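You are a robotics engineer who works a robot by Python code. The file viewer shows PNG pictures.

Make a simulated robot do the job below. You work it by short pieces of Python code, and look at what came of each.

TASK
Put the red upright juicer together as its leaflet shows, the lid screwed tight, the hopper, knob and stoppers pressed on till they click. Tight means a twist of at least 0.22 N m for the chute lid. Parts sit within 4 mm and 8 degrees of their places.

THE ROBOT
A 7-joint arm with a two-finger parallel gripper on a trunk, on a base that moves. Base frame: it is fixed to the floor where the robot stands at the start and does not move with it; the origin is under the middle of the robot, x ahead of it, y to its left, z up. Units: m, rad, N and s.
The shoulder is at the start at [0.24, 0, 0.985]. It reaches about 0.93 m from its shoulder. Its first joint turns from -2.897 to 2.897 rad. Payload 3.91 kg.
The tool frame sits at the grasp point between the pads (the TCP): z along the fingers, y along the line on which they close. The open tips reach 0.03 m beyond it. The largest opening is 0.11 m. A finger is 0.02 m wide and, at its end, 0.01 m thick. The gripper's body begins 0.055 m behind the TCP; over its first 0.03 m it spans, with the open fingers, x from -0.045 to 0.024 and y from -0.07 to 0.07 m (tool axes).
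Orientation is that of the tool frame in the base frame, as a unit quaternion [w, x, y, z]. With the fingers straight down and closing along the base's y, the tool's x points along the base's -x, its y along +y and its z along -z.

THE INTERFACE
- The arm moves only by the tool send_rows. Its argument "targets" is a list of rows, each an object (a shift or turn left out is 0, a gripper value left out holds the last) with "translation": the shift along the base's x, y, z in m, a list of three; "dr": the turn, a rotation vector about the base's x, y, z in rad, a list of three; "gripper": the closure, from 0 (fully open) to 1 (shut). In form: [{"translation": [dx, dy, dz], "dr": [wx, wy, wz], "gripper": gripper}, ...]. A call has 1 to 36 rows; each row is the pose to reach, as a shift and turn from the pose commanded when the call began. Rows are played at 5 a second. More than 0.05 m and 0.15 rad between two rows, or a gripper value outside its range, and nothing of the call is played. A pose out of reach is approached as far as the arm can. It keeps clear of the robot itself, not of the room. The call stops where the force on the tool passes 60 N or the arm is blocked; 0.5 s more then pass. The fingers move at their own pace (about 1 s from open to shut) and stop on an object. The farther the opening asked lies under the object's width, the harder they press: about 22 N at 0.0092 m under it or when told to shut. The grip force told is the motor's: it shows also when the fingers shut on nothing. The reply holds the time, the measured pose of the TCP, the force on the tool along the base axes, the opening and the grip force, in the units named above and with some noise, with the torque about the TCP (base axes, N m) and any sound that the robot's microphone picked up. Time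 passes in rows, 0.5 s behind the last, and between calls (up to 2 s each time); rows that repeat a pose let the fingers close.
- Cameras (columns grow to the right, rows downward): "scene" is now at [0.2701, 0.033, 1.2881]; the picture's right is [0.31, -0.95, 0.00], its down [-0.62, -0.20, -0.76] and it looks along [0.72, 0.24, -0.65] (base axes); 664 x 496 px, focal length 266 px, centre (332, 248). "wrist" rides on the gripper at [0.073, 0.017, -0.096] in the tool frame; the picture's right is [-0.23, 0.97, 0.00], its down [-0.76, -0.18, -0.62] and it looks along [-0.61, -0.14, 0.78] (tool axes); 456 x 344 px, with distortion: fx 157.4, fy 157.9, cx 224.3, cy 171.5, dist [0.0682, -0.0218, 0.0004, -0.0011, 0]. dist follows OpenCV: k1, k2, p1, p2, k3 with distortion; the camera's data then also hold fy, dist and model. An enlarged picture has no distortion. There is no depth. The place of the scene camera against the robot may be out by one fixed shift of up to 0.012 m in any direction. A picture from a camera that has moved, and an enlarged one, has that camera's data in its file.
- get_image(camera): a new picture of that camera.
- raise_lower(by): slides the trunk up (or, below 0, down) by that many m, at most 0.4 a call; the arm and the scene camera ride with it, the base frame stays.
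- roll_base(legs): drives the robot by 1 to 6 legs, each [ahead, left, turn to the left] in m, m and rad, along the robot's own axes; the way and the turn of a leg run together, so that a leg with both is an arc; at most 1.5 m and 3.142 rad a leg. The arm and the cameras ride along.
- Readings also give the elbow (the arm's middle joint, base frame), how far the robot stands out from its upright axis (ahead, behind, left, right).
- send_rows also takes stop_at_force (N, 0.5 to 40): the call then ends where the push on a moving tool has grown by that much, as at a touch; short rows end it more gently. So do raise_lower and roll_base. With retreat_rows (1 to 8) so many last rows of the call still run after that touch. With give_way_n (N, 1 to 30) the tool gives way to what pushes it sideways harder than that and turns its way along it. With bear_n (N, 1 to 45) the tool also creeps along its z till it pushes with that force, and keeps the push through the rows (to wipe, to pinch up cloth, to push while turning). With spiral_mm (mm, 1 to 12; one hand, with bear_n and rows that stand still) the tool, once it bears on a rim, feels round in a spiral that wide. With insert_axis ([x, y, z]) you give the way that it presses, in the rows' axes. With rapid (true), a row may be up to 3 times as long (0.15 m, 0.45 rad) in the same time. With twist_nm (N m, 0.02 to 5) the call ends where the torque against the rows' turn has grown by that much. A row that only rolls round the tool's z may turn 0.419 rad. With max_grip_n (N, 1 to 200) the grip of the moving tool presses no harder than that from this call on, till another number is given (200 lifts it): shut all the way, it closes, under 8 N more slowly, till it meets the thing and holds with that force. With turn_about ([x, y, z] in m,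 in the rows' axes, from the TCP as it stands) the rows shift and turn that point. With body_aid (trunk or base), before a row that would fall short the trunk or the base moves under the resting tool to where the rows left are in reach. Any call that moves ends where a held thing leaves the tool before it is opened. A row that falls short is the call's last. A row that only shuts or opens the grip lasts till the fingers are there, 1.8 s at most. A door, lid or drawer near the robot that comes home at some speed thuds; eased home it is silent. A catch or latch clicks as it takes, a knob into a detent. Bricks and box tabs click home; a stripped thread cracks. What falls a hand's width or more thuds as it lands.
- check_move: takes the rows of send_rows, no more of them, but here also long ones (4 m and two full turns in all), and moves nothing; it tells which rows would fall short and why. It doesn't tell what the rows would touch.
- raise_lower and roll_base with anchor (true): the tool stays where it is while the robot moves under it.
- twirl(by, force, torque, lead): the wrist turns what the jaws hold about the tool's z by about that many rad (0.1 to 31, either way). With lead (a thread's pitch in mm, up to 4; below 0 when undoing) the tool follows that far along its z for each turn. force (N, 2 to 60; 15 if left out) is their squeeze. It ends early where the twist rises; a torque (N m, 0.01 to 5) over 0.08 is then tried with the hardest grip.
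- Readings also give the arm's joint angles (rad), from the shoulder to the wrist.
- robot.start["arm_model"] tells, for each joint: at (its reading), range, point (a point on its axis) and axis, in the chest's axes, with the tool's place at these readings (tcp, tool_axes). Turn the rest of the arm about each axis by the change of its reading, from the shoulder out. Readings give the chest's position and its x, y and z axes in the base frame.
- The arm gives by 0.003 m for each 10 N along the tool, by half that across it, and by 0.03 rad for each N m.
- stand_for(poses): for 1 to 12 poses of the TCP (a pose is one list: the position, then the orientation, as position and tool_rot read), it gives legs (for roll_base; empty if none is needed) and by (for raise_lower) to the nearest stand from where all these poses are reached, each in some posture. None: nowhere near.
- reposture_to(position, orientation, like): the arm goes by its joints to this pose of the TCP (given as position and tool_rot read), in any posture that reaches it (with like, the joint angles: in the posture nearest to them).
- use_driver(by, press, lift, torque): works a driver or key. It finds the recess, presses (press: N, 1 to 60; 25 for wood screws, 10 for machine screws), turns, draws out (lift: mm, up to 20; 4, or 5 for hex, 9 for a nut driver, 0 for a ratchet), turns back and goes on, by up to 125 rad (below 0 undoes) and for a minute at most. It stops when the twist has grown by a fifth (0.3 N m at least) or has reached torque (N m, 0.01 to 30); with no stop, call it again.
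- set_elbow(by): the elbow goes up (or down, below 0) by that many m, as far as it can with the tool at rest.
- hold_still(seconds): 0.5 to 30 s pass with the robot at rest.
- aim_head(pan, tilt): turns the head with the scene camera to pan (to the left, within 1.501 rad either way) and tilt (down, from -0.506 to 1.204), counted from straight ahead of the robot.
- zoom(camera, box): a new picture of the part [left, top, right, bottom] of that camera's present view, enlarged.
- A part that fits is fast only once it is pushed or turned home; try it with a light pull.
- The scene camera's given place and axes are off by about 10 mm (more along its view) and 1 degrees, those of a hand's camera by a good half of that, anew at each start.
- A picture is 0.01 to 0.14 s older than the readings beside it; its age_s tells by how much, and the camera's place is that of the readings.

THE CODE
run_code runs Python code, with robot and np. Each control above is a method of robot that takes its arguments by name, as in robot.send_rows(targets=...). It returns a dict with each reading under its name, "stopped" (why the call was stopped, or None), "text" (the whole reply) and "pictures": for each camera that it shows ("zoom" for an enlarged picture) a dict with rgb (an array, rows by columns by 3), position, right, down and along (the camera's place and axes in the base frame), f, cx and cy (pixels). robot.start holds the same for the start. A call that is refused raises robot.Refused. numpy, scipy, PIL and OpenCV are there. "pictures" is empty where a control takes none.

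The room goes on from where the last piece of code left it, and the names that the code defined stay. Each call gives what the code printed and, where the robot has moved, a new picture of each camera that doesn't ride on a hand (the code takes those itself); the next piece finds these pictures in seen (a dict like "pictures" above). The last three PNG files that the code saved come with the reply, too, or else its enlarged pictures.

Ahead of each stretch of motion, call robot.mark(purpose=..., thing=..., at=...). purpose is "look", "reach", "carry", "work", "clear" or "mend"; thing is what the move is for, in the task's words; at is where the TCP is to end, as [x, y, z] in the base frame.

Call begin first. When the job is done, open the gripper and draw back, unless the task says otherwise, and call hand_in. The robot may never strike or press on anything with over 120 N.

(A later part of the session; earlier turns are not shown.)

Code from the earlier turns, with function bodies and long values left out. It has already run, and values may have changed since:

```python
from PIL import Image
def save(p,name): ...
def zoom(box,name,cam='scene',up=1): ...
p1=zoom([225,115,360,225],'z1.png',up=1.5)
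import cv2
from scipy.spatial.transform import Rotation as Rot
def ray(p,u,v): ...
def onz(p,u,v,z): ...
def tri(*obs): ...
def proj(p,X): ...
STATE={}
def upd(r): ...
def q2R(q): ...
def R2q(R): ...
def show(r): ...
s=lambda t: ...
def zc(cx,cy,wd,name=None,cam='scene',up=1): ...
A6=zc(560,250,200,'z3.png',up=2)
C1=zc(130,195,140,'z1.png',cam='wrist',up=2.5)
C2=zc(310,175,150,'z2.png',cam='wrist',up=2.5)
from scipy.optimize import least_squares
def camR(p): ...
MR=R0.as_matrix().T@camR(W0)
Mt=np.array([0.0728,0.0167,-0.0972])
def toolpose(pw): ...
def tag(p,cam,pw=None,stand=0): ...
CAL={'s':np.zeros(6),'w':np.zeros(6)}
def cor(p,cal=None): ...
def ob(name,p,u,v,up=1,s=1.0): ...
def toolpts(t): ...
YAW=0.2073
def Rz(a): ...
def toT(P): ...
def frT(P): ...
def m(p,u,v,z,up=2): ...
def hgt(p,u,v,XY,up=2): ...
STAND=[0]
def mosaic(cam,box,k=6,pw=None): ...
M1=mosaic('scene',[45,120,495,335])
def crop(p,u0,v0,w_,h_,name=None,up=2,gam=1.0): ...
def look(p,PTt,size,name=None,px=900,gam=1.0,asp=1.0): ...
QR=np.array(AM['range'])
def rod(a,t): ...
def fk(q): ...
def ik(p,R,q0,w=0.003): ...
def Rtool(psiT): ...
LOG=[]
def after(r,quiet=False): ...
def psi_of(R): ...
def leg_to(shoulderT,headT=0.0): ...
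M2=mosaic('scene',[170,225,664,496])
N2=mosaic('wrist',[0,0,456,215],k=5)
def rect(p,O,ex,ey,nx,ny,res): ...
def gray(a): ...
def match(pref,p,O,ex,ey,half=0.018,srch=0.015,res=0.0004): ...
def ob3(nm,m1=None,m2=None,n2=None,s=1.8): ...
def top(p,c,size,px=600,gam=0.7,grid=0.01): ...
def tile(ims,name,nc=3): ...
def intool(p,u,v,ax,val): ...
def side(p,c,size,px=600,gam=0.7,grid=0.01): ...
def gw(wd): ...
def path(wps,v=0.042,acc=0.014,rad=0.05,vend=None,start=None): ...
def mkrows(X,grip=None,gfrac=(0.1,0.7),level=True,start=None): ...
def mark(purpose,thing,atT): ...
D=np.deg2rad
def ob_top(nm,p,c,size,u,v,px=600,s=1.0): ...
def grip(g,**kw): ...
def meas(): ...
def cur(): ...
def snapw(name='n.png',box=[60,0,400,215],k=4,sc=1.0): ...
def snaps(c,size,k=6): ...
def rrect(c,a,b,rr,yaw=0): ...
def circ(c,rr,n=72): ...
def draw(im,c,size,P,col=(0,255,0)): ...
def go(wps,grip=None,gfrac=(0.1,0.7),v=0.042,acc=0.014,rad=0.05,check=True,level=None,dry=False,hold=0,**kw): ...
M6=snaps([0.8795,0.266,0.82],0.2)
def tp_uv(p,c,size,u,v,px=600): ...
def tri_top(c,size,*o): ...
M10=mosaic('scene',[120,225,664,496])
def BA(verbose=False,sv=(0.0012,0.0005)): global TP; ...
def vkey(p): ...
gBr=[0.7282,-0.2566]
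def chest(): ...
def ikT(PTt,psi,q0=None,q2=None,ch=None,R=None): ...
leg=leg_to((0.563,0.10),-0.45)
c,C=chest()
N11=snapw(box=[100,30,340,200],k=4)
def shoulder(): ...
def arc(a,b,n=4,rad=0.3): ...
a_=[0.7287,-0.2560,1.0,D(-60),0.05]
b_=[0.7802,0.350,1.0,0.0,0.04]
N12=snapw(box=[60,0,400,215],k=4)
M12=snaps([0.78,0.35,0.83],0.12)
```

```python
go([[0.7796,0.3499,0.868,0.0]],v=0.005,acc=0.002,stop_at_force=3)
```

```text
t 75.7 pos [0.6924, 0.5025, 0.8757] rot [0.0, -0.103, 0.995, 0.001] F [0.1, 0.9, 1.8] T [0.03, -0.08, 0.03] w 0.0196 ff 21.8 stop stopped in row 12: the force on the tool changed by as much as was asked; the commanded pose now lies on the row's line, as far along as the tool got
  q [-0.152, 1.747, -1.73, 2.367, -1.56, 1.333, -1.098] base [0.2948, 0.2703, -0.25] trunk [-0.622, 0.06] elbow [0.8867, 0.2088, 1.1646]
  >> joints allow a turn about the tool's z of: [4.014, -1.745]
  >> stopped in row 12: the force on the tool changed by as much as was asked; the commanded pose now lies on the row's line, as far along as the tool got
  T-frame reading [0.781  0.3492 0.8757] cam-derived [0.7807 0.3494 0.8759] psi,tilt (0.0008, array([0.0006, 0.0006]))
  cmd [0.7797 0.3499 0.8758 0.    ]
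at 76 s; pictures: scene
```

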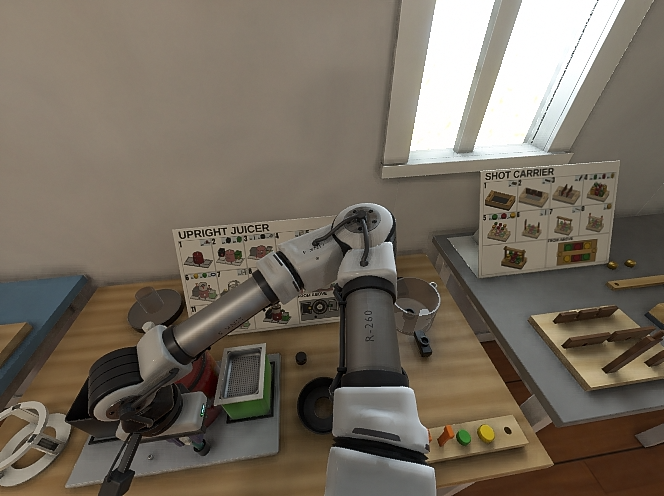

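```python
print(intool(C2,880/2.5,515/2.5,0,0.0235),intool(C1,188/2.5,645/2.5,0,0.0235))
Rc_t=MR@Rot.from_rotvec(CAL['w'][:3]).as_matrix(); Pc_t=Mt+MR@CAL['w'][3:]; print(Pc_t)
def hand_boxes(wd):
    B=[]  # (centre, half sizes, rotation) in the tool frame
    I=np.eye(3)
    def bx(x0,x1,y0,y1,z0,z1): B.append((np.array([x0+x1,y0+y1,z0+z1])/2,np.abs([x1-x0,y1-y0,z1-z0])/2,I))
    for s in(1,-1):
        bx(-0.01,0.01,s*wd/2,s*(wd/2+0.010),0.003,0.03); bx(-0.01,0.01,s*wd/2,s*(wd/2+0.015),-0.041,0.003); bx(-0.011,0.011,s*wd/2,s*(wd/2+0.017),-0.07,-0.041)
    bx(-0.024,0.024,-0.056,0.056,-0.07,-0.055); bx(-0.045,0.024,-0.056,0.056,-0.10,-0.07); bx(-0.04,0.04,-0.04,0.04,-0.15,-0.10)
    B.append((Pc_t-0.013*Rc_t[:,2],np.array([0.016,0.016,0.013]),Rc_t))
    return B
def overlay(p,wd,up=1.5,size=0.26):
    t,R=toolpose(p['G']); q=look(p,toT(t+R@[0.02,0,-0.05]),size,px=800,gam=0.7); im=q['rgb'].copy(); qc=cor(q)
    for c,h,Rb in hand_boxes(wd):
        V=np.array([[a,b,d] for a in(-1,1) for b in(-1,1) for d in(-1,1)]); uv=proj(qc,t+(c+(V*h)@Rb.T)@R.T)
        for i in range(8):
            for j in range(i):
                if np.abs(V[i]-V[j]).sum()==2: cv2.line(im,tuple(np.round(uv[i]).astype(int)),tuple(np.round(uv[j]).astype(int)),(0,255,0),1,cv2.LINE_AA)
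    return im
tile([overlay(M10,0.0285),overlay(p1,0.11),overlay(M6,0.0025),overlay(A6,0.11)],'a.png',2)
```

```text
[ 23.5     54.7571 -56.0729] [ 23.5    -54.1565 -55.6732]
[ 0.0706  0.0212 -0.0977]
at 76 s; pictures: a.png
```

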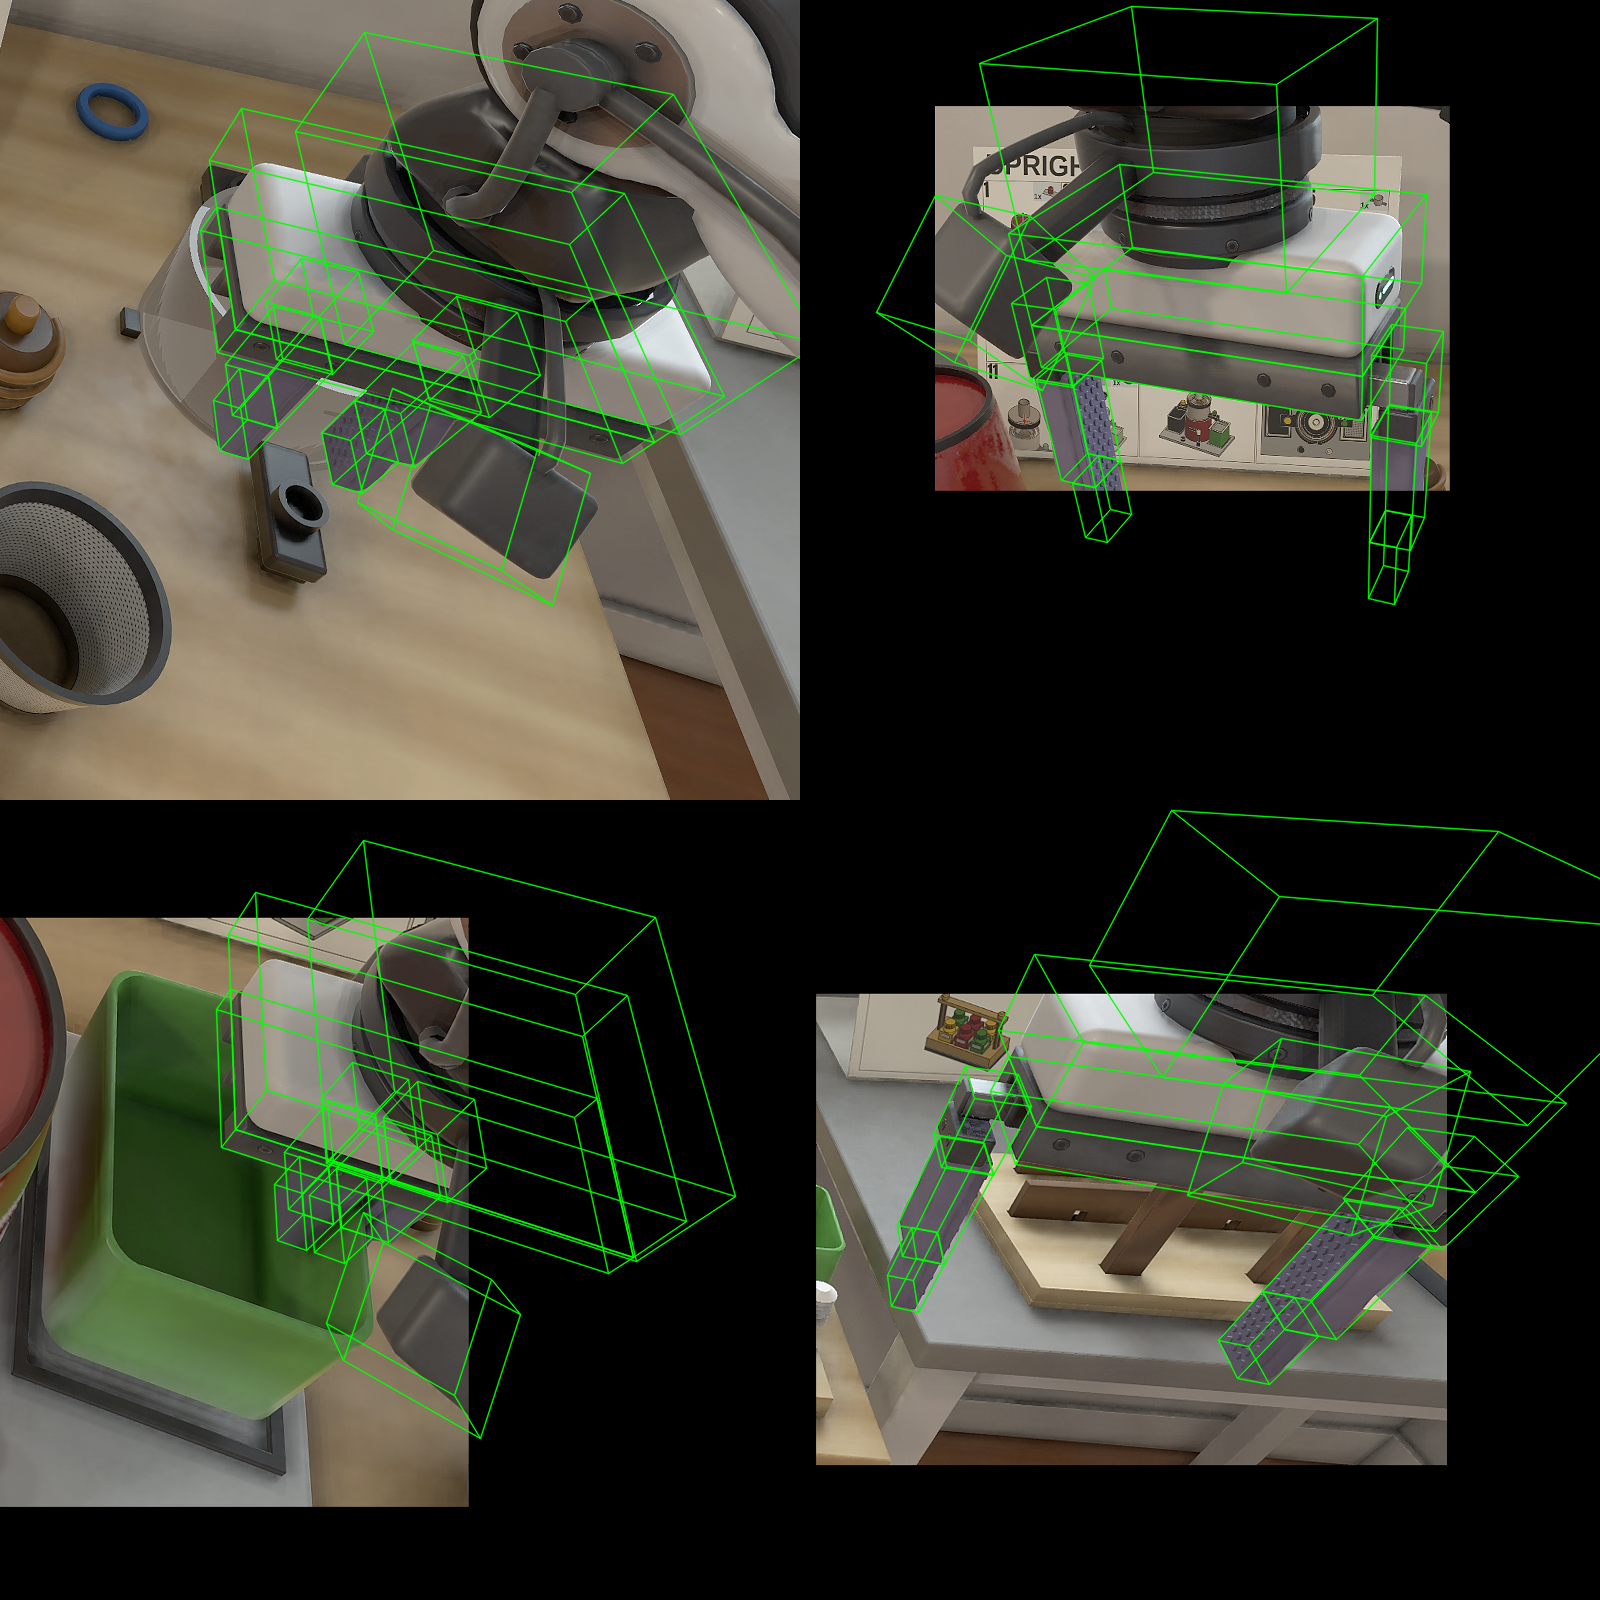

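```python
def Rt5(psi,th=0.0): return Rtool(psi)@Rot.from_rotvec([0,-th,0]).as_matrix()
def hand_pts(wd):
    B=hand_boxes(wd); B[6]=(np.array([-0.0105,0,-0.0625]),np.array([0.0345,0.056,0.0075]),np.eye(3)); P=[];L=[]
    for k,(c,h,Rb) in enumerate(B):
        g=[np.linspace(-a,a,max(2,int(2*a/0.005)+1)) for a in h]; G=np.stack(np.meshgrid(*g,indexing='ij'),-1).reshape(-1,3)
        G=G[(np.abs(np.abs(G)-h)<1e-9).any(1)]
        if k==8: G=G[np.hypot(G[:,0],G[:,1])<0.047]
        P.append(c+G@Rb.T); L+=['finger' if k<6 else 'body' if k<9 else 'cam']*len(G)
    return np.vstack(P),np.array(L)
OBJ={'table':('box',0.98,0.24,0.31,0.563,0.72,0.7594,0),'plate':('box',0.858,0.40,0.103,0.195,0.7594,0.773,0),'motor':('cyl',0.8795,0.400,0.0765,0.773,0.86),'motor2':('cyl',0.8795,0.400,0.0745,0.86,0.9175),'shaft':('cyl',0.8795,0.40,0.007,0.9,0.972),
'name':('box',0.804,0.40,0.005,0.025,0.835,0.856,0),'bin':('box',0.880,0.5355,0.054,0.042,0.773,0.873,0),'jug':('box',0.879,0.2653,0.054,0.042,0.773,0.872,0),'tray':('box',0.8775,0.266,0.057,0.045,0.871,0.876,0),
'brush':('cyl',0.7805,0.350,0.012,0.773,0.883),'hopper':('cyl',0.83,0.112,0.055,0.7594,0.79),'basket':('cyl',0.827,-0.029,0.046,0.7594,0.85),'auger':('cyl',0.976,-0.01,0.033,0.7594,0.842),
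'bowl':('cyl',1.04,-0.166,0.067,0.7594,0.86),'rack':('box',0.728,-0.1437,0.025,0.14,0.7594,0.783,0),'b1':('box',0.7267,-0.029,0.009,0.005,0.78,0.856,0),'b2':('box',0.7267,-0.071,0.009,0.005,0.78,0.856,0),'b3':('box',0.7267,-0.113,0.009,0.005,0.78,0.856,0),
'cage':('cyl',0.833,0.70,0.062,0.7594,0.84),'pusher':('cyl',1.0186,0.5033,0.026,0.7594,0.877),'lid':('cyl',1.151,0.571,0.07,0.7594,0.784),'chute':('cyl',1.151,0.571,0.024,0.7594,0.85),'gray':('box',1.05,-0.74,0.34,0.403,0.79,0.837,0),'blue':('box',1.0,1.22,0.36,0.40,0.78,0.84,0),'leaflet':('leaf',)}
def sdf(o,P):
    if o[0]=='cyl': d=np.stack([np.hypot(P[:,0]-o[1],P[:,1]-o[2])-o[3],np.abs(P[:,2]-(o[4]+o[5])/2)-(o[5]-o[4])/2],1)
    elif o[0]=='tube': d=np.stack([np.abs(np.hypot(P[:,0]-o[1],P[:,1]-o[2])-(o[3]+o[4])/2)-(o[4]-o[3])/2,np.abs(P[:,2]-(o[5]+o[6])/2)-(o[6]-o[5])/2],1)
    elif o[0]=='box':
        Q=(P-[o[1],o[2],(o[5]+o[6])/2])@Rz(o[7]); d=np.abs(Q)-[o[3],o[4],(o[6]-o[5])/2]
    else:
        u=np.array([0.515,0,0.857]);n=np.array([0.857,0,-0.515]); Q=P-np.array([1.113,0.232,0.897]); d=np.stack([np.abs(Q@u)-0.152,np.abs(Q[:,1])-0.212,np.abs(Q@n-0.01)-0.012],1)
    return np.linalg.norm(np.maximum(d,0),axis=1)+np.minimum(d.max(1),0)
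def clear(X,wd,skip=(),held=None,thr=0.02):
    P,L=hand_pts(wd)
    if held is not None: P=np.vstack([P,held]); L=np.r_[L,['held']*len(held)]
    best={}
    for i,x in enumerate(np.atleast_2d(X)):
        W_=x[:3]+toT(P@Rt5(x[3],x[4] if len(x)>4 else 0).T)
        for k,o in OBJ.items():
            if k in skip: continue
            d=sdf(o,W_); j=d.argmin()
            if d[j]<thr and d[j]<best.get(k,(9,))[0]: best[k]=(d[j],str(L[j]),i)
    return {k:(round(float(v[0])*1000,1),v[1],v[2]) for k,v in sorted(best.items(),key=lambda a:a[1][0])}
def tcp_for(pt,psi,th,zt):
    """TCP that puts the tool point (0,0,zt) at pt"""
    return np.r_[np.array(pt)-zt*toT(Rt5(psi,th)[:,2]),psi,th]
for th in (0,12,18,24):
    for ps in (-30,-15,0):
        print('peg',th,ps,clear(tcp_for([0.78,0.4508,0.773+0.0095],D(ps),D(th),0.024),0.036,skip=('table',)))
for ps in (0,25,50,-120):
    print('knob',ps,clear(tcp_for([0.946,0.152,0.7594+0.0095],D(ps),D(18),0.024),0.044))
```

```text
peg 0 -30 {'motor2': (-7.9, 'body', 0), 'motor': (1.5, 'body', 0), 'plate': (3.5, 'finger', 0), 'bin': (4.0, 'body', 0), 'name': (5.5, 'body', 0), 'brush': (19.6, 'body', 0)}
peg 0 -15 {'motor2': (-10.2, 'body', 0), 'bin': (-1.7, 'body', 0), 'motor': (1.5, 'body', 0), 'plate': (3.5, 'finger', 0), 'name': (5.5, 'body', 0)}
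peg 0 0 {'motor2': (-20.0, 'body', 0), 'bin': (1.0, 'body', 0), 'motor': (1.5, 'body', 0), 'plate': (3.5, 'finger', 0), 'name': (5.5, 'body', 0)}
peg 12 -30 {'plate': (1.6, 'finger', 0), 'bin': (4.2, 'body', 0), 'motor2': (9.5, 'body', 0), 'motor': (11.8, 'body', 0), 'name': (13.4, 'body', 0)}
peg 12 -15 {'plate': (1.6, 'finger', 0), 'bin': (4.9, 'body', 0), 'motor2': (7.2, 'body', 0), 'motor': (10.5, 'body', 0), 'name': (12.3, 'body', 0)}
peg 12 0 {'motor2': (-2.6, 'body', 0), 'plate': (1.6, 'finger', 0), 'motor': (8.0, 'body', 0), 'name': (11.1, 'body', 0), 'bin': (18.4, 'body', 0)}
peg 18 -30 {'plate': (0.7, 'finger', 0), 'bin': (4.0, 'body', 0), 'motor2': (18.7, 'body', 0), 'name': (19.2, 'body', 0)}
peg 18 -15 {'plate': (0.7, 'finger', 0), 'bin': (13.7, 'body', 0), 'motor2': (16.4, 'body', 0), 'name': (16.9, 'body', 0), 'motor': (18.5, 'body', 0)}
peg 18 0 {'plate': (0.7, 'finger', 0), 'motor2': (6.6, 'body', 0), 'motor': (12.4, 'body', 0), 'name': (15.0, 'body', 0)}
peg 24 -30 {'plate': (-0.0, 'finger', 0), 'bin': (10.2, 'body', 0)}
peg 24 -15 {'plate': (-0.0, 'finger', 0)}
peg 24 0 {'plate': (-0.0, 'finger', 0), 'motor': (14.3, 'finger', 0), 'motor2': (16.0, 'body', 0), 'name': (19.7, 'body', 0)}
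knob 0 {'table': (0.7, 'finger', 0), 'tray': (13.0, 'body', 0), 'jug': (15.3, 'body', 0)}
knob 25 {'table': (0.7, 'finger', 0), 'tray': (12.4, 'body', 0), 'jug': (14.1, 'body', 0), 'plate': (19.2, 'finger', 0)}
knob 50 {'table': (0.7, 'finger', 0)}
knob -120 {'jug': (-5.6, 'body', 0), 'tray': (-1.3, 'body', 0), 'table': (0.7, 'finger', 0)}
at 76 s; pictures: none, as the robot has not moved
```

```python
def decomp(R,psi0):
    y=R[:,1]; psi=np.arctan2(y[1],y[0])-np.pi/2-YAW; psi+=2*np.pi*np.round((psi0-psi)/(2*np.pi))
    Q=Rtool(psi).T@R; return psi,float(np.arctan2(-Q[0,2],Q[2,2])),float(np.arcsin(y[2]))
def meas():
    ps,th,ro=decomp(STATE['R'],STATE['psi']); return np.r_[toT(STATE['p']),ps,th]
def cur(): return STATE['cmd'].copy() if STATE.get('cmd') is not None else meas()
def W(x,rad=0.05):
    x=list(map(float,x)); x+=[0.0]*(5-len(x)); return x[:5]+[rad]
def path(wps,v=0.042,acc=0.014,start=None):
    K=np.array([1,1,1,0.31,0.31]); P=[(cur() if start is None else np.array(start[:5]))*K]+[np.array(w_[:5])*K for w_ in wps]; Dd=[P[0]]
    for i in range(1,len(P)-1):
        a,b,c=P[i-1],P[i],P[i+1]; la,lc=np.linalg.norm(b-a),np.linalg.norm(c-b); rr=wps[i-1][5]
        s0=b-(b-a)*min(rr/max(la,1e-9),0.5 if i>1 else 0.7); s1=b+(c-b)*min(rr/max(lc,1e-9),0.5 if i<len(P)-2 else 0.7)
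        Dd+=[(1-t)**2*s0+2*t*(1-t)*b+t*t*s1 for t in np.linspace(0,1,15)]
    Dd=np.array(Dd+[P[-1]]); ds=np.diff(Dd,axis=0); s=np.r_[0,np.cumsum(np.maximum(np.linalg.norm(ds[:,:3],axis=1),np.linalg.norm(ds[:,3:],axis=1))+1e-9)]; L=s[-1]
    for n in range(1,400):
        k=np.arange(n); st=np.minimum(np.minimum((k+1)*acc,(n-k-0.7)*acc*0.75),v)
        if st.sum()>=L: break
    ss=np.cumsum(st)/st.sum()*L
    return np.stack([np.interp(ss,s,Dd[:,j]) for j in range(5)],1)/K
def arc(a,b,n=4,rad=0.3):
    s=shoulder()[:2]; a=np.array(a[:5],float);b=np.array(b[:5],float); pa=a[:2]-s;pb=b[:2]-s; out=[]
    for t in np.linspace(0,1,n+2)[1:-1]:
        rr=(1-t)*np.linalg.norm(pa)+t*np.linalg.norm(pb); th=(1-t)*np.arctan2(pa[1],pa[0])+t*np.arctan2(pb[1],pb[0])
        out.append([s[0]+rr*np.cos(th),s[1]+rr*np.sin(th),*((1-t)*a[2:]+t*b[2:]),rad])
    return out
def after(r,quiet=False):
    upd(r); pw=robot.get_image(camera='wrist')['pictures']['wrist']; tag(pw,'w',None,STAND[0]); STATE['pw']=pw
    STATE['p'],STATE['R']=toolpose(pw); LOG.append((r,{k:v for k,v in pw.items() if k not in('rgb','G')}))
    ps,th,ro=decomp(STATE['R'],STATE['psi'])
    print('t',r['t'],'tcp',toT(STATE['p']),'rd',toT(r['position']),'psi,th,roll %.2f %.2f %.2f'%tuple(np.rad2deg([ps,th,ro])),'F',toT(r['force']).round(1),'T',toT(r['wrist_torque']).round(2),'w',r['width'],'ff',r['finger_force'])
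    print('   q',r['joint angles'],'elbow',toT(r['elbow']),'trunk',r['trunk travel left (down, up)'][1])
    known=('t:','position','tool_rot','force:','wrist_torque','width','finger_force','joint angles','elbow','trunk travel','robot x','stands out','chest','head pan','joints allow')
    for l in r['text'].split('\n'):
        if not l.startswith(known): print('   >>',l)
    return r
def go(wps,grip=None,gfrac=0.1,v=0.042,acc=0.014,dry=False,hold=0,wd=None,skip=(),held=None,minc=0.003,**kw):
    x0=cur(); X=path(wps,v,acc); assert len(X)+hold<=36,len(X)
    Rc=Rt5(x0[3],x0[4]) if STATE.get('cmd') is not None else STATE['R']
    rows=[]
    for i,x in enumerate(X):
        row={'translation':[float(a) for a in frT(x[:3]-x0[:3])],'dr':[float(a) for a in Rot.from_matrix(Rt5(x[3],x[4])@Rc.T).as_rotvec()]}
        if grip is not None and (i+1)/len(X)>=gfrac: row['gripper']=float(grip)
        rows.append(row)
    rows+=[rows[-1]]*hold
    cl=clear(X,wd or max(STATE['r']['width'],0 if grip is None else 0.11*(1-grip)),skip,held); c=robot.check_move(targets=rows)['text']
    print(len(rows),'rows; clear',cl,'' if 'every row is in reach' in c else c)
    if dry: return X
    if 'every row is in reach' not in c: raise RuntimeError('not in reach')
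    if cl and min(a[0] for a in cl.values())<minc*1000: raise RuntimeError('too close')
    r=robot.send_rows(targets=rows,**kw); STATE['psi']=X[-1][3]
    if grip is not None: STATE['g']=grip
    after(r)
    if any(k in kw for k in('bear_n','give_way_n')): STATE['cmd']=None
    elif r['stopped'] is None: STATE['cmd']=X[-1].copy()
    elif "on the row's line" in r['stopped']:
        XX=np.vstack([x0,X]); t=np.linspace(0,len(X),60*len(X)); Dn=np.stack([np.interp(t,np.arange(len(XX)),XX[:,j]) for j in range(5)],1)
        STATE['cmd']=Dn[np.argmin(np.linalg.norm((Dn-meas())*[1,1,1,0.1,0.1],axis=1))]
    else: STATE['cmd']=None
    print('   cmd',STATE['cmd']); return r
def up(x,dz): x=np.array(x[:5],float); x[2]+=dz; return x
def atz(x,z): x=np.array(x[:5],float); x[2]=z; return x
STATE['cmd']=np.array([0.7797,0.3499,0.8758,0,0]); STATE['psi']=0
gK=tcp_for([0.946,0.152,0.7594+0.012],D(45),D(20),0.024); print(gK)
mark('clear','brush',[0.78,0.35,0.96])
grip(gw(0.042))
mark('reach','knob',gK)
go([W([0.7797,0.3499,0.975,0,0],0.05),W([0.86,0.21,0.975,D(22),D(8)],0.08),W(atz(gK,0.95),0.06),W(up(gK,0.035))],skip=('brush',))
N13=snapw(box=[100,30,340,200],k=4)
tile([top(N13,[0.946,0.152,0.777],0.05,grid=0.005,gam=0.5)],'a.png')
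```

```text
[0.9402 0.1462 0.794  0.7854 0.3491]
t 76.7 tcp [0.7808 0.3493 0.8759] rd [0.781  0.3492 0.8757] psi,th,roll 0.05 0.03 0.02 F [-0.4 -0.3 -0.3] T [-0.01  0.    0.03] w 0.0416 ff 0.1
   q [-0.152, 1.747, -1.73, 2.367, -1.56, 1.333, -1.098] elbow [0.9107 0.0218 1.1646] trunk 0.06
   >> mean force: [-0.01, 0.02, 0.15]
15 rows; clear {'name': (9.9, 'finger', 0), 'motor': (15.4, 'finger', 0), 'motor2': (16.4, 'finger', 0)} 
t 80.1 tcp [0.942  0.1455 0.8276] rd [0.9418 0.1474 0.8284] psi,th,roll 44.88 19.80 -0.11 F [-0.3 -0.6  0.1] T [-0.01  0.01  0.04] w 0.0416 ff 0.1
   q [0.733, 1.431, -1.791, 2.349, -1.965, 1.197, -2.714] elbow [ 0.7241 -0.2202  1.0489] trunk 0.06
   cmd [0.9402 0.1462 0.829  0.7854 0.3491]
at 80 s; pictures: scene, n.png, a.png
```

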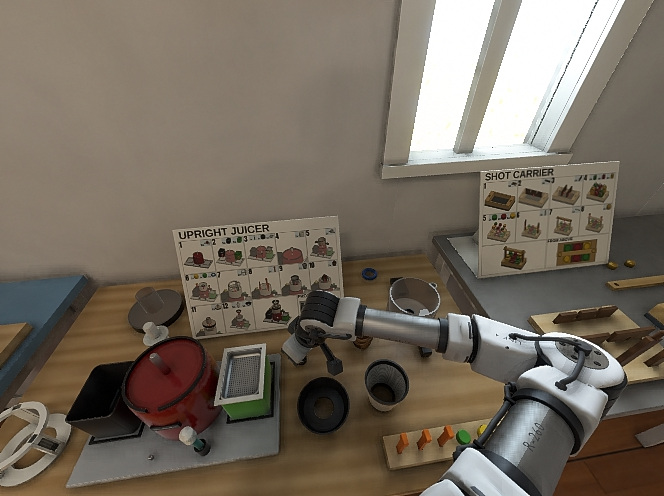

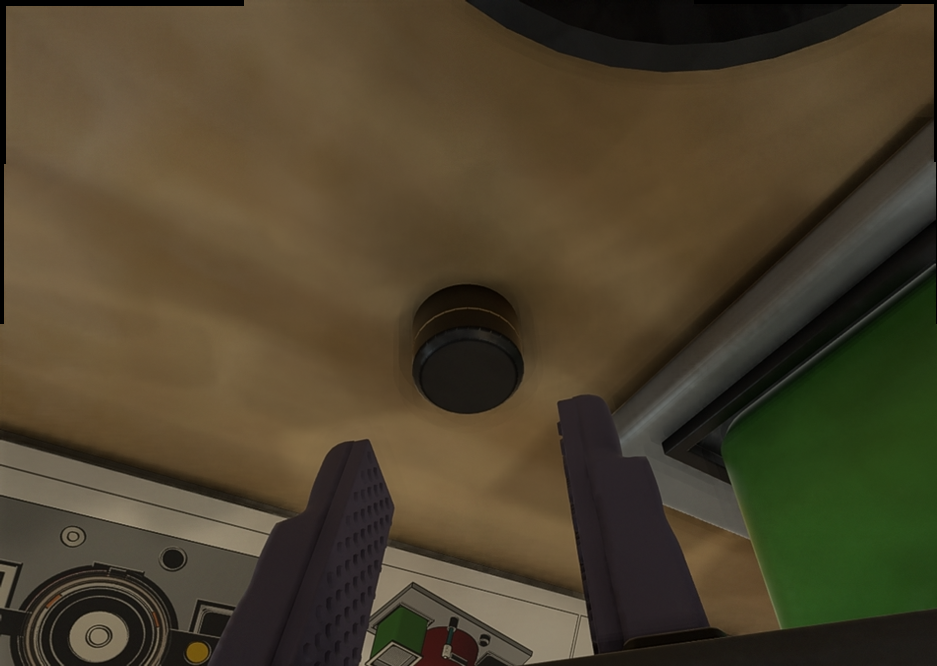

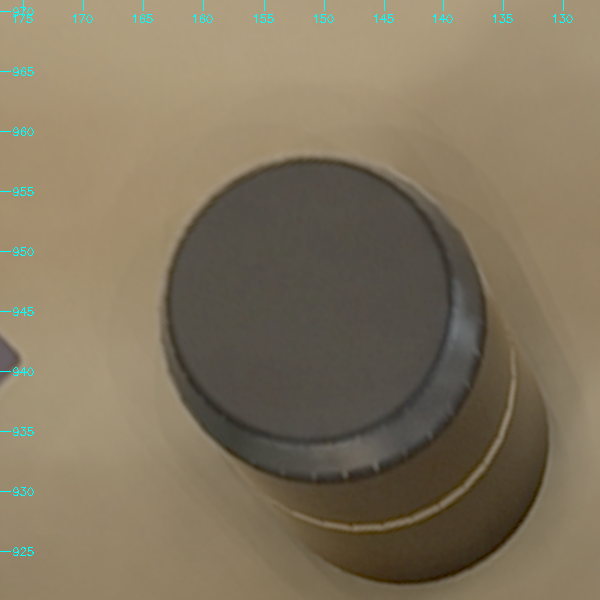

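```python
go([W([0.9395,0.1458,0.7948,D(45),D(20)])],v=0.01,acc=0.005,minc=0.001,stop_at_force=6)
grip(1.0)
assert 0.022<STATE['r']['width']<0.031
def held_pt(PTt): return STATE['R'].T@(frT(PTt)-STATE['p'])
hk=held_pt([0.946,0.1513,0.7594]); print(hk)
def tcp_put(h,PTt,psi,th=0.0): return np.r_[np.array(PTt)-toT(Rt5(psi,th)@h),psi,th]
pK=tcp_put(hk,[0.780,0.4508,0.773],D(-12),D(20)); print(pK)
mark('carry','knob',pK)
heldK=np.vstack([circ([0.946,0.1513,z],0.014,16) for z in(0.7594,0.777)]); heldK=np.array([held_pt(a) for a in heldK])
go([W(atz(STATE['cmd'],0.975),0.06),W([0.86,0.27,0.975,D(20),D(20)],0.1),W(atz(pK,0.975),0.05),W(up(pK,0.016))],held=heldK,skip=('table',))
```

```text
6 rows; clear {'table': (3.8, 'finger', 5), 'tray': (18.9, 'body', 2)} 
t 82.0 tcp [0.941  0.1458 0.7946] rd [0.9419 0.146  0.7933] psi,th,roll 44.85 19.67 0.03 F [-0.1 -0.7  0.7] T [-0.01 -0.01  0.01] w 0.0416 ff 0.1
   q [0.733, 1.395, -1.878, 2.318, -2.051, 1.154, -2.717] elbow [ 0.7205 -0.2175  1.0377] trunk 0.06
   cmd [0.9395 0.1458 0.7948 0.7854 0.3491]
t 83.0 tcp [0.9405 0.1451 0.7935] rd [0.9407 0.1449 0.7932] psi,th,roll 44.85 19.71 -0.07 F [ 0.5 -1.3  0.8] T [0.   0.01 0.04] w 0.027 ff 22.2
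   q [0.735, 1.396, -1.88, 2.318, -2.049, 1.152, -2.719] elbow [ 0.7205 -0.2175  1.0377] trunk 0.06
   >> mean force: [0.19, -0.04, -0.23]
[0.0037 0.0005 0.0349]
[ 0.7717  0.452   0.807  -0.2094  0.3491]
19 rows; clear {'name': (12.9, 'finger', 15), 'plate': (15.9, 'held', 18), 'motor2': (18.3, 'body', 16), 'tray': (19.0, 'body', 0)} 
t 87.1 tcp [0.7742 0.4519 0.824 ] rd [0.7737 0.4516 0.8244] psi,th,roll -12.01 19.64 -0.03 F [0.1 0.4 0.1] T [-0.03  0.02 -0.01] w 0.027 ff 21.9
   q [-0.632, 1.696, -1.892, 2.14, -1.836, 1.517, -0.588] elbow [0.9056 0.1901 1.1381] trunk 0.06
   cmd [ 0.7717  0.452   0.823  -0.2094  0.3491]
at 87 s; pictures: scene
```

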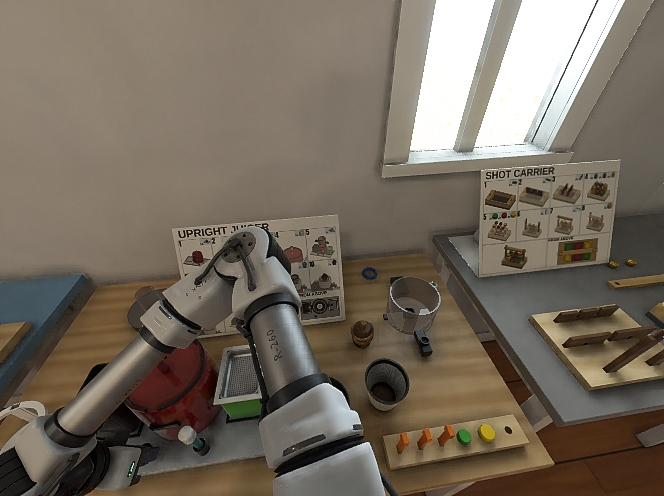

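```python
N14=snapw(box=[120,30,340,190],k=5)
def now_held(h): return toT(STATE['p']+STATE['R']@h)
kb=now_held(hk); print(kb)
c1=[0.780,0.4508,kb[2]+0.0176];c2=[0.780,0.4508,kb[2]];c3=[0.780,0.4508,0.773]
tile([draw(top(N14,c1,0.05,grid=0.005,gam=0.5),c1,0.05,circ([kb[0],kb[1],0],0.0118)),draw(top(N14,c2,0.05,grid=0.005,gam=0.5),c2,0.05,circ([kb[0],kb[1],0],0.0138)),draw(top(N14,c3,0.05,grid=0.005,gam=0.5),c3,0.05,circ(c3,0.004)),draw(top(N12,c3,0.05,grid=0.005,gam=0.5),c3,0.05,circ(c3,0.004)),draw(top(N12,[0.780,0.4508,0.782],0.05,grid=0.005,gam=0.5),c3,0.05,circ(c3,0.003))],'a.png')
```

```text
[0.7823 0.4507 0.79  ]
at 87 s; pictures: n.png, a.png
```

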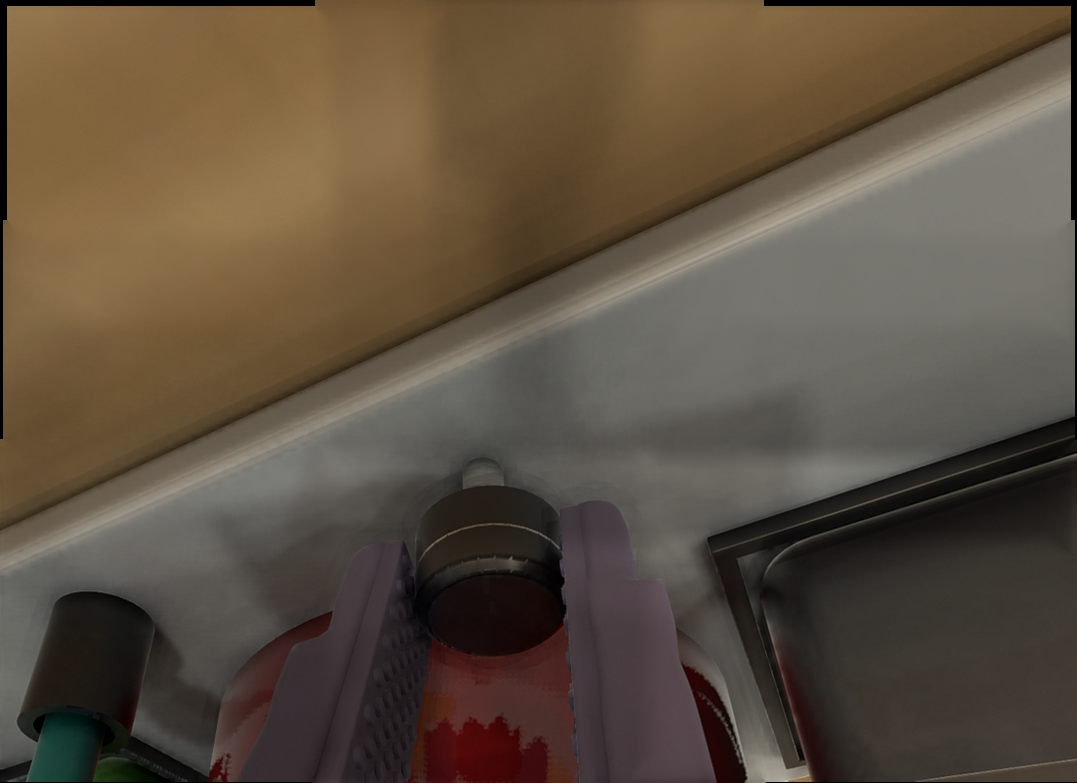

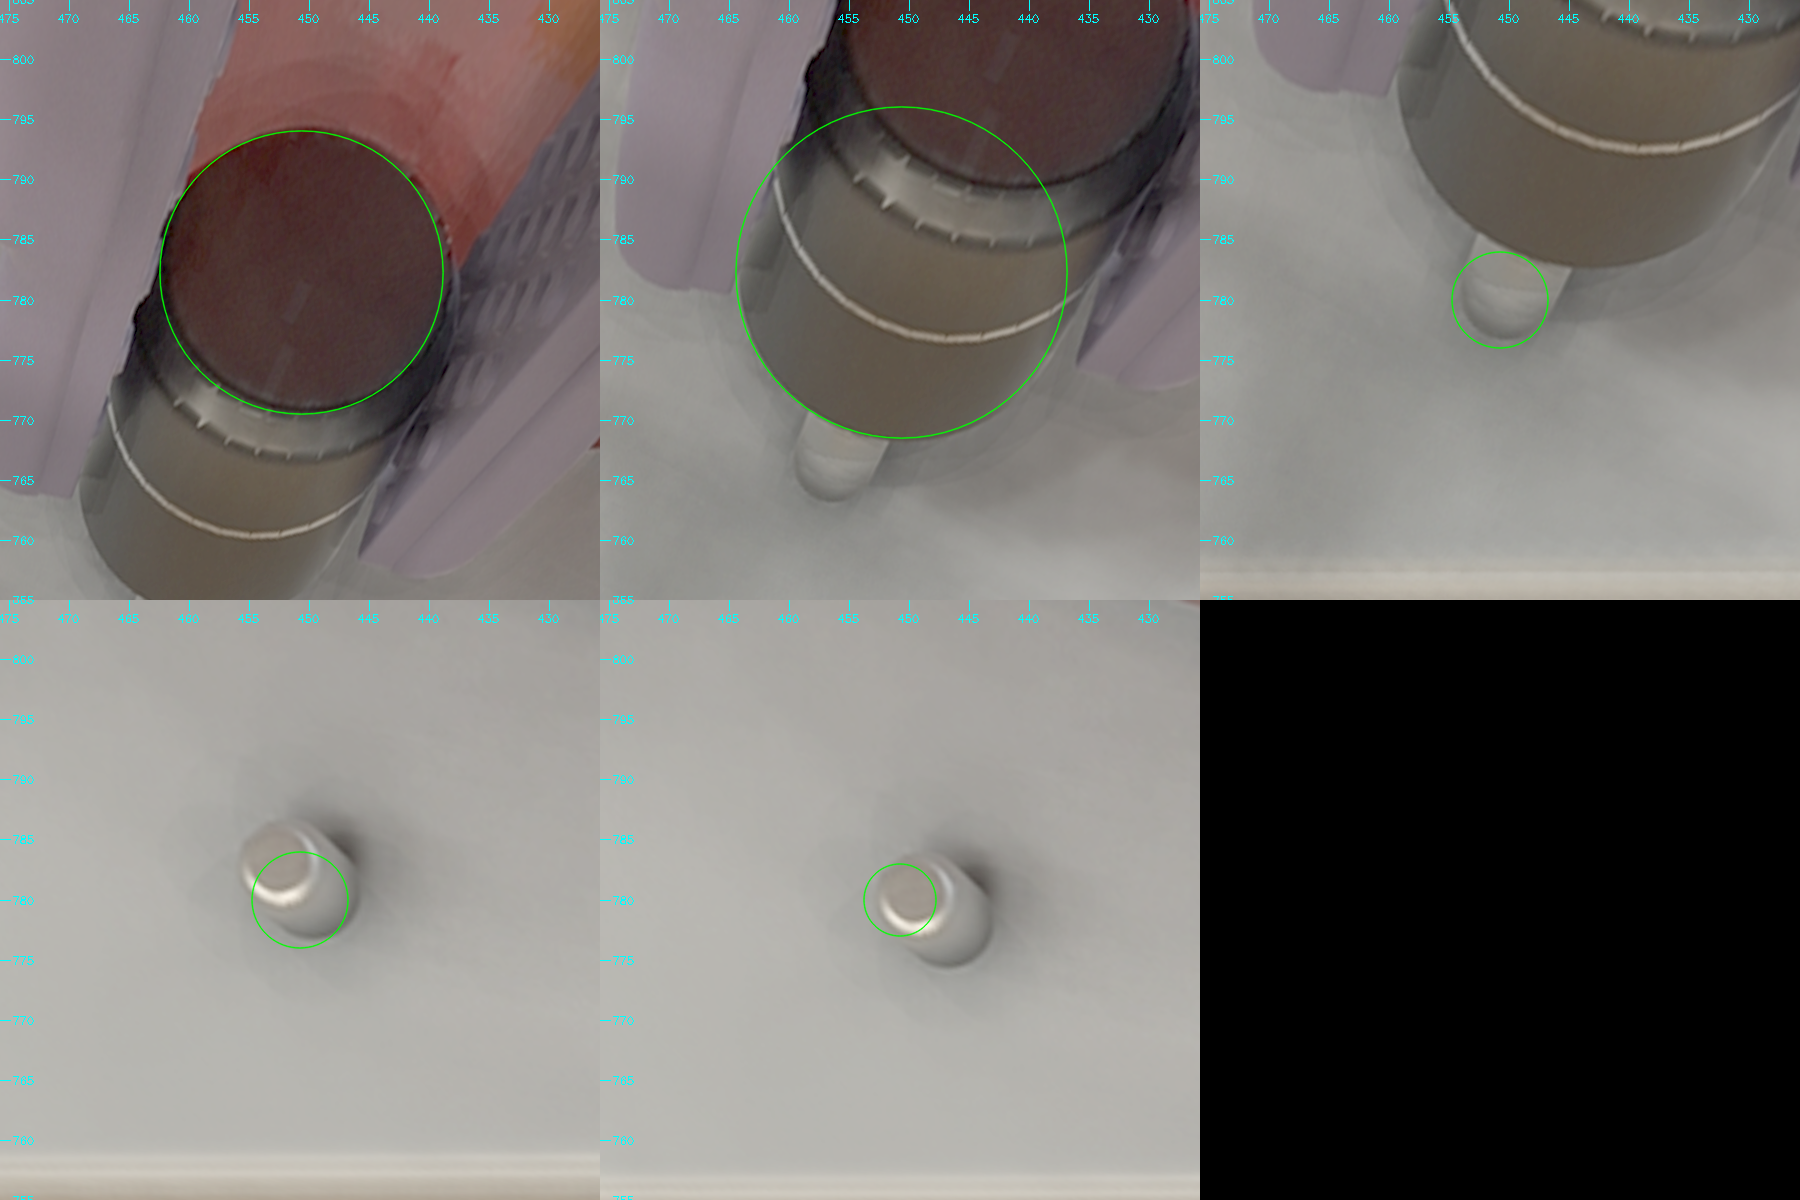

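```python
def aim(h,xy,zb,gain=0.8):
    """command that brings the held point h over xy at height zb, allowing for the present lag"""
    x=cur(); e=np.r_[xy,zb]-now_held(h); x[:2]+=gain*e[:2]; x[2]+=e[2]; return x
go([W(aim(hk,[0.7803,0.4503],0.7845,0.7))],v=0.003,acc=0.002,held=heldK,stop_at_force=4); print(now_held(hk))
x=aim(hk,[0.7803,0.4503],0.7705,0.6)
go([W(up(x,0.011),0.002),W(x)],v=0.002,acc=0.002,skip=('plate','table'),stop_at_force=5); print(now_held(hk))
```

```text
4 rows; clear {'plate': (10.5, 'held', 3), 'motor2': (18.7, 'body', 0)} 
t 88.3 tcp [0.7707 0.4514 0.8184] rd [0.7716 0.4517 0.8187] psi,th,roll -11.94 19.57 0.00 F [ 0.3 -0.2 -0.1] T [ 0.   -0.04  0.  ] w 0.027 ff 21.9
   q [-0.639, 1.689, -1.904, 2.142, -1.848, 1.513, -0.576] elbow [0.9066 0.193  1.1337] trunk 0.06
   cmd [ 0.7703  0.4518  0.8176 -0.2094  0.3491]
[0.7788 0.4503 0.7843]
8 rows; clear {'name': (17.5, 'body', 7), 'motor2': (18.8, 'body', 2), 'motor': (20.0, 'body', 7)} 
t 90.4 tcp [0.7723 0.4516 0.8089] rd [0.7726 0.4521 0.8079] psi,th,roll -11.90 19.78 0.02 F [0.3 0.8 0.3] T [ 0.03 -0.03 -0.02] w 0.027 ff 22.3
   q [-0.644, 1.676, -1.925, 2.131, -1.869, 1.501, -0.574] elbow [0.9057 0.1963 1.1317] trunk 0.063
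   >> heard: snap
   >> stopped in row 8: the force on the tool changed by as much as was asked; the commanded pose now lies on the row's line, as far along as the tool got
   cmd [ 0.7712  0.4518  0.8089 -0.2094  0.3491]
[0.7805 0.4504 0.7748]
at 90 s; pictures: scene
```

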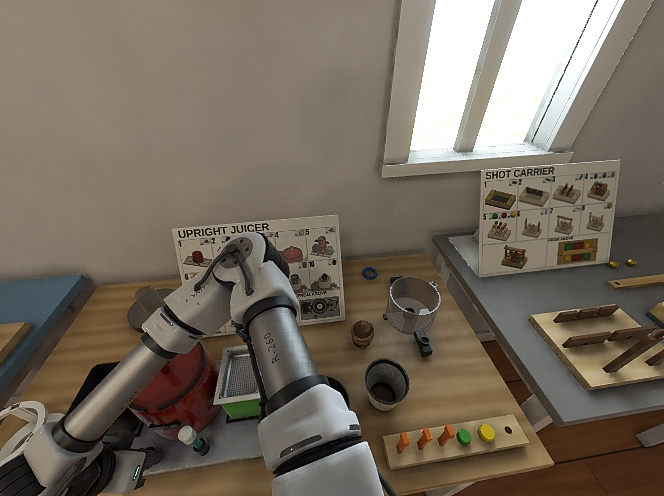

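```python
mark('work','knob',STATE['cmd'])
go([W(up(STATE['cmd'],-0.006))],v=0.0012,acc=0.0012,skip=('plate','table'),stop_at_force=11); print(now_held(hk))
go([W(up(STATE['cmd'],0.004))],v=0.0008,acc=0.0008,skip=('plate','table'),stop_at_force=3); print(now_held(hk))
N15=snapw(box=[120,30,340,190],k=5)
c1=[0.780,0.4508,0.773+0.0176];c2=[0.780,0.4508,0.773]
tile([draw(top(N15,c1,0.05,grid=0.005,gam=0.5),c1,0.05,circ([0.7803,0.4503,0],0.0118)),draw(top(N15,c2,0.05,grid=0.005,gam=0.5),c2,0.05,circ([0.7803,0.4503,0],0.0138))],'a.png')
```

```text
6 rows; clear {'name': (16.8, 'body', 5), 'motor2': (18.8, 'body', 0), 'motor': (19.5, 'body', 5)} 
t 91.9 tcp [0.7723 0.4515 0.8089] rd [0.7726 0.4521 0.8078] psi,th,roll -11.88 19.82 0.11 F [ 1.  -0.3 -0.2] T [ 0.08 -0.07  0.02] w 0.027 ff 22.7
   q [-0.644, 1.676, -1.925, 2.133, -1.871, 1.501, -0.574] elbow [0.9057 0.1963 1.1317] trunk 0.063
   >> stopped in row 5: the force on the tool changed by as much as was asked; the commanded pose now lies on the row's line, as far along as the tool got
   cmd [ 0.7712  0.4518  0.8089 -0.2094  0.3491]
[0.7805 0.4504 0.7748]
6 rows; clear {'motor2': (18.8, 'body', 0)} 
t 93.0 tcp [0.7731 0.4516 0.8076] rd [0.7726 0.452  0.8079] psi,th,roll -11.92 19.71 0.13 F [ 0.2  0.6 -0.4] T [0.02 0.02 0.  ] w 0.027 ff 21.7
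   q [-0.644, 1.676, -1.925, 2.133, -1.871, 1.499, -0.574] elbow [0.9053 0.1934 1.1317] trunk 0.063
   >> stopped in row 3: the force on the tool changed by as much as was asked; the commanded pose now lies on the row's line, as far along as the tool got
   cmd [ 0.7712  0.4518  0.8089 -0.2094  0.3491]
[0.7813 0.4505 0.7735]
at 93 s; pictures: scene, n.png, a.png
```

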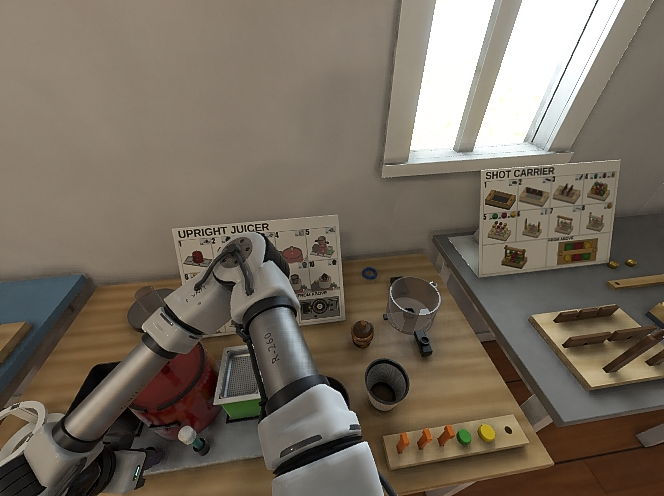

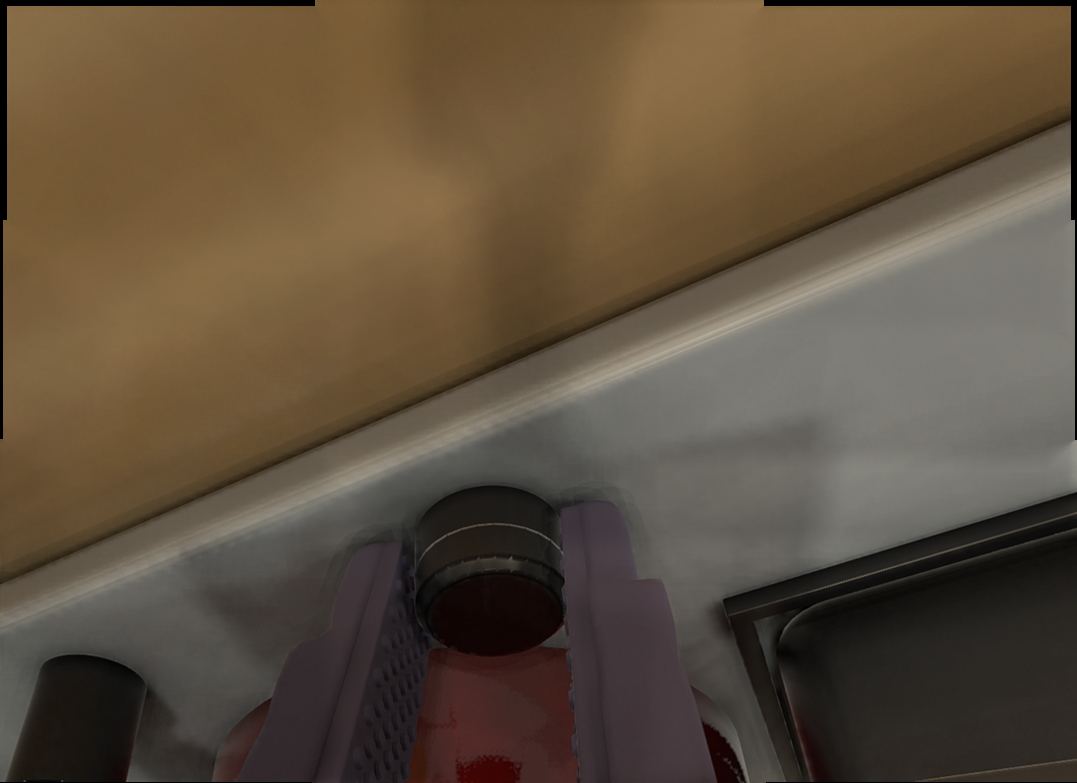

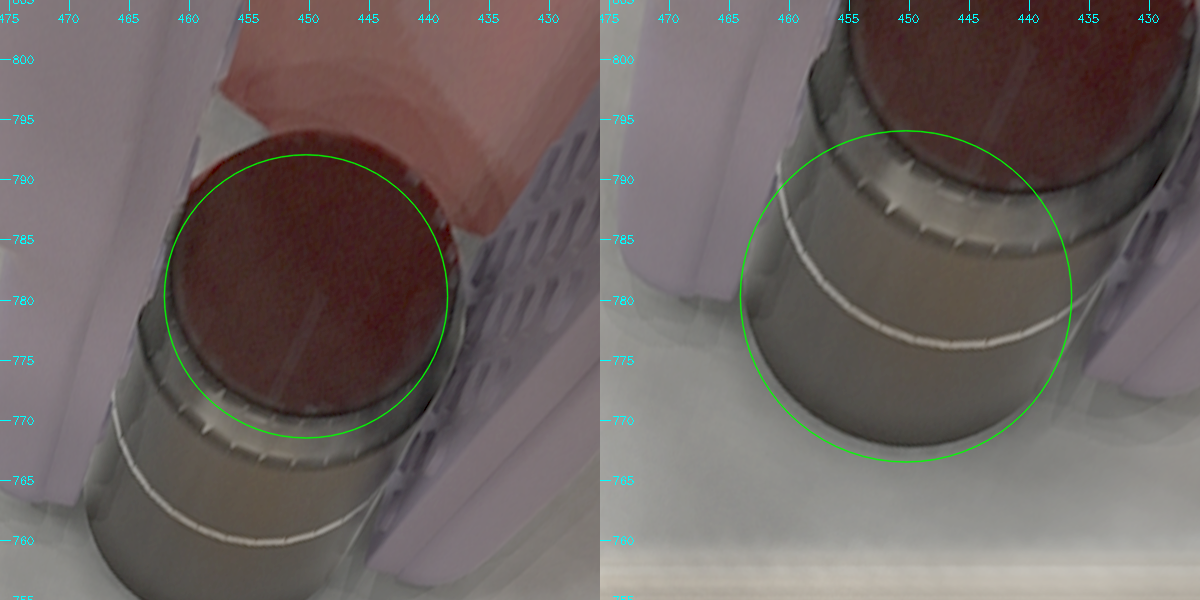

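```python
M15=mosaic('scene',[340,250,470,370])
Image.fromarray(M15['rgb']).resize((M15['rgb'].shape[1]*2,M15['rgb'].shape[0]*2),Image.LANCZOS).save('m.png')
tile([top(p,[1.125,-0.274,0.782],0.06,grid=0.005,px=450) for p in (M1,M15,N2)]+[side(M1,[1.125,-0.274,0.772],0.06,grid=0.005,px=450)]+[top(p,[1.22,-0.092,0.768],0.08,grid=0.005,px=450) for p in (M1,M2,M10,M15)],'a.png',4)
tile([top(p,[1.04,-0.166,0.852],0.18) for p in (M1,M15,N2)]+[top(p,[1.04,-0.166,0.80],0.3) for p in (M1,M15,N2)],'b.png')
```

```text
at 93 s; pictures: m.png, a.png, b.png
```

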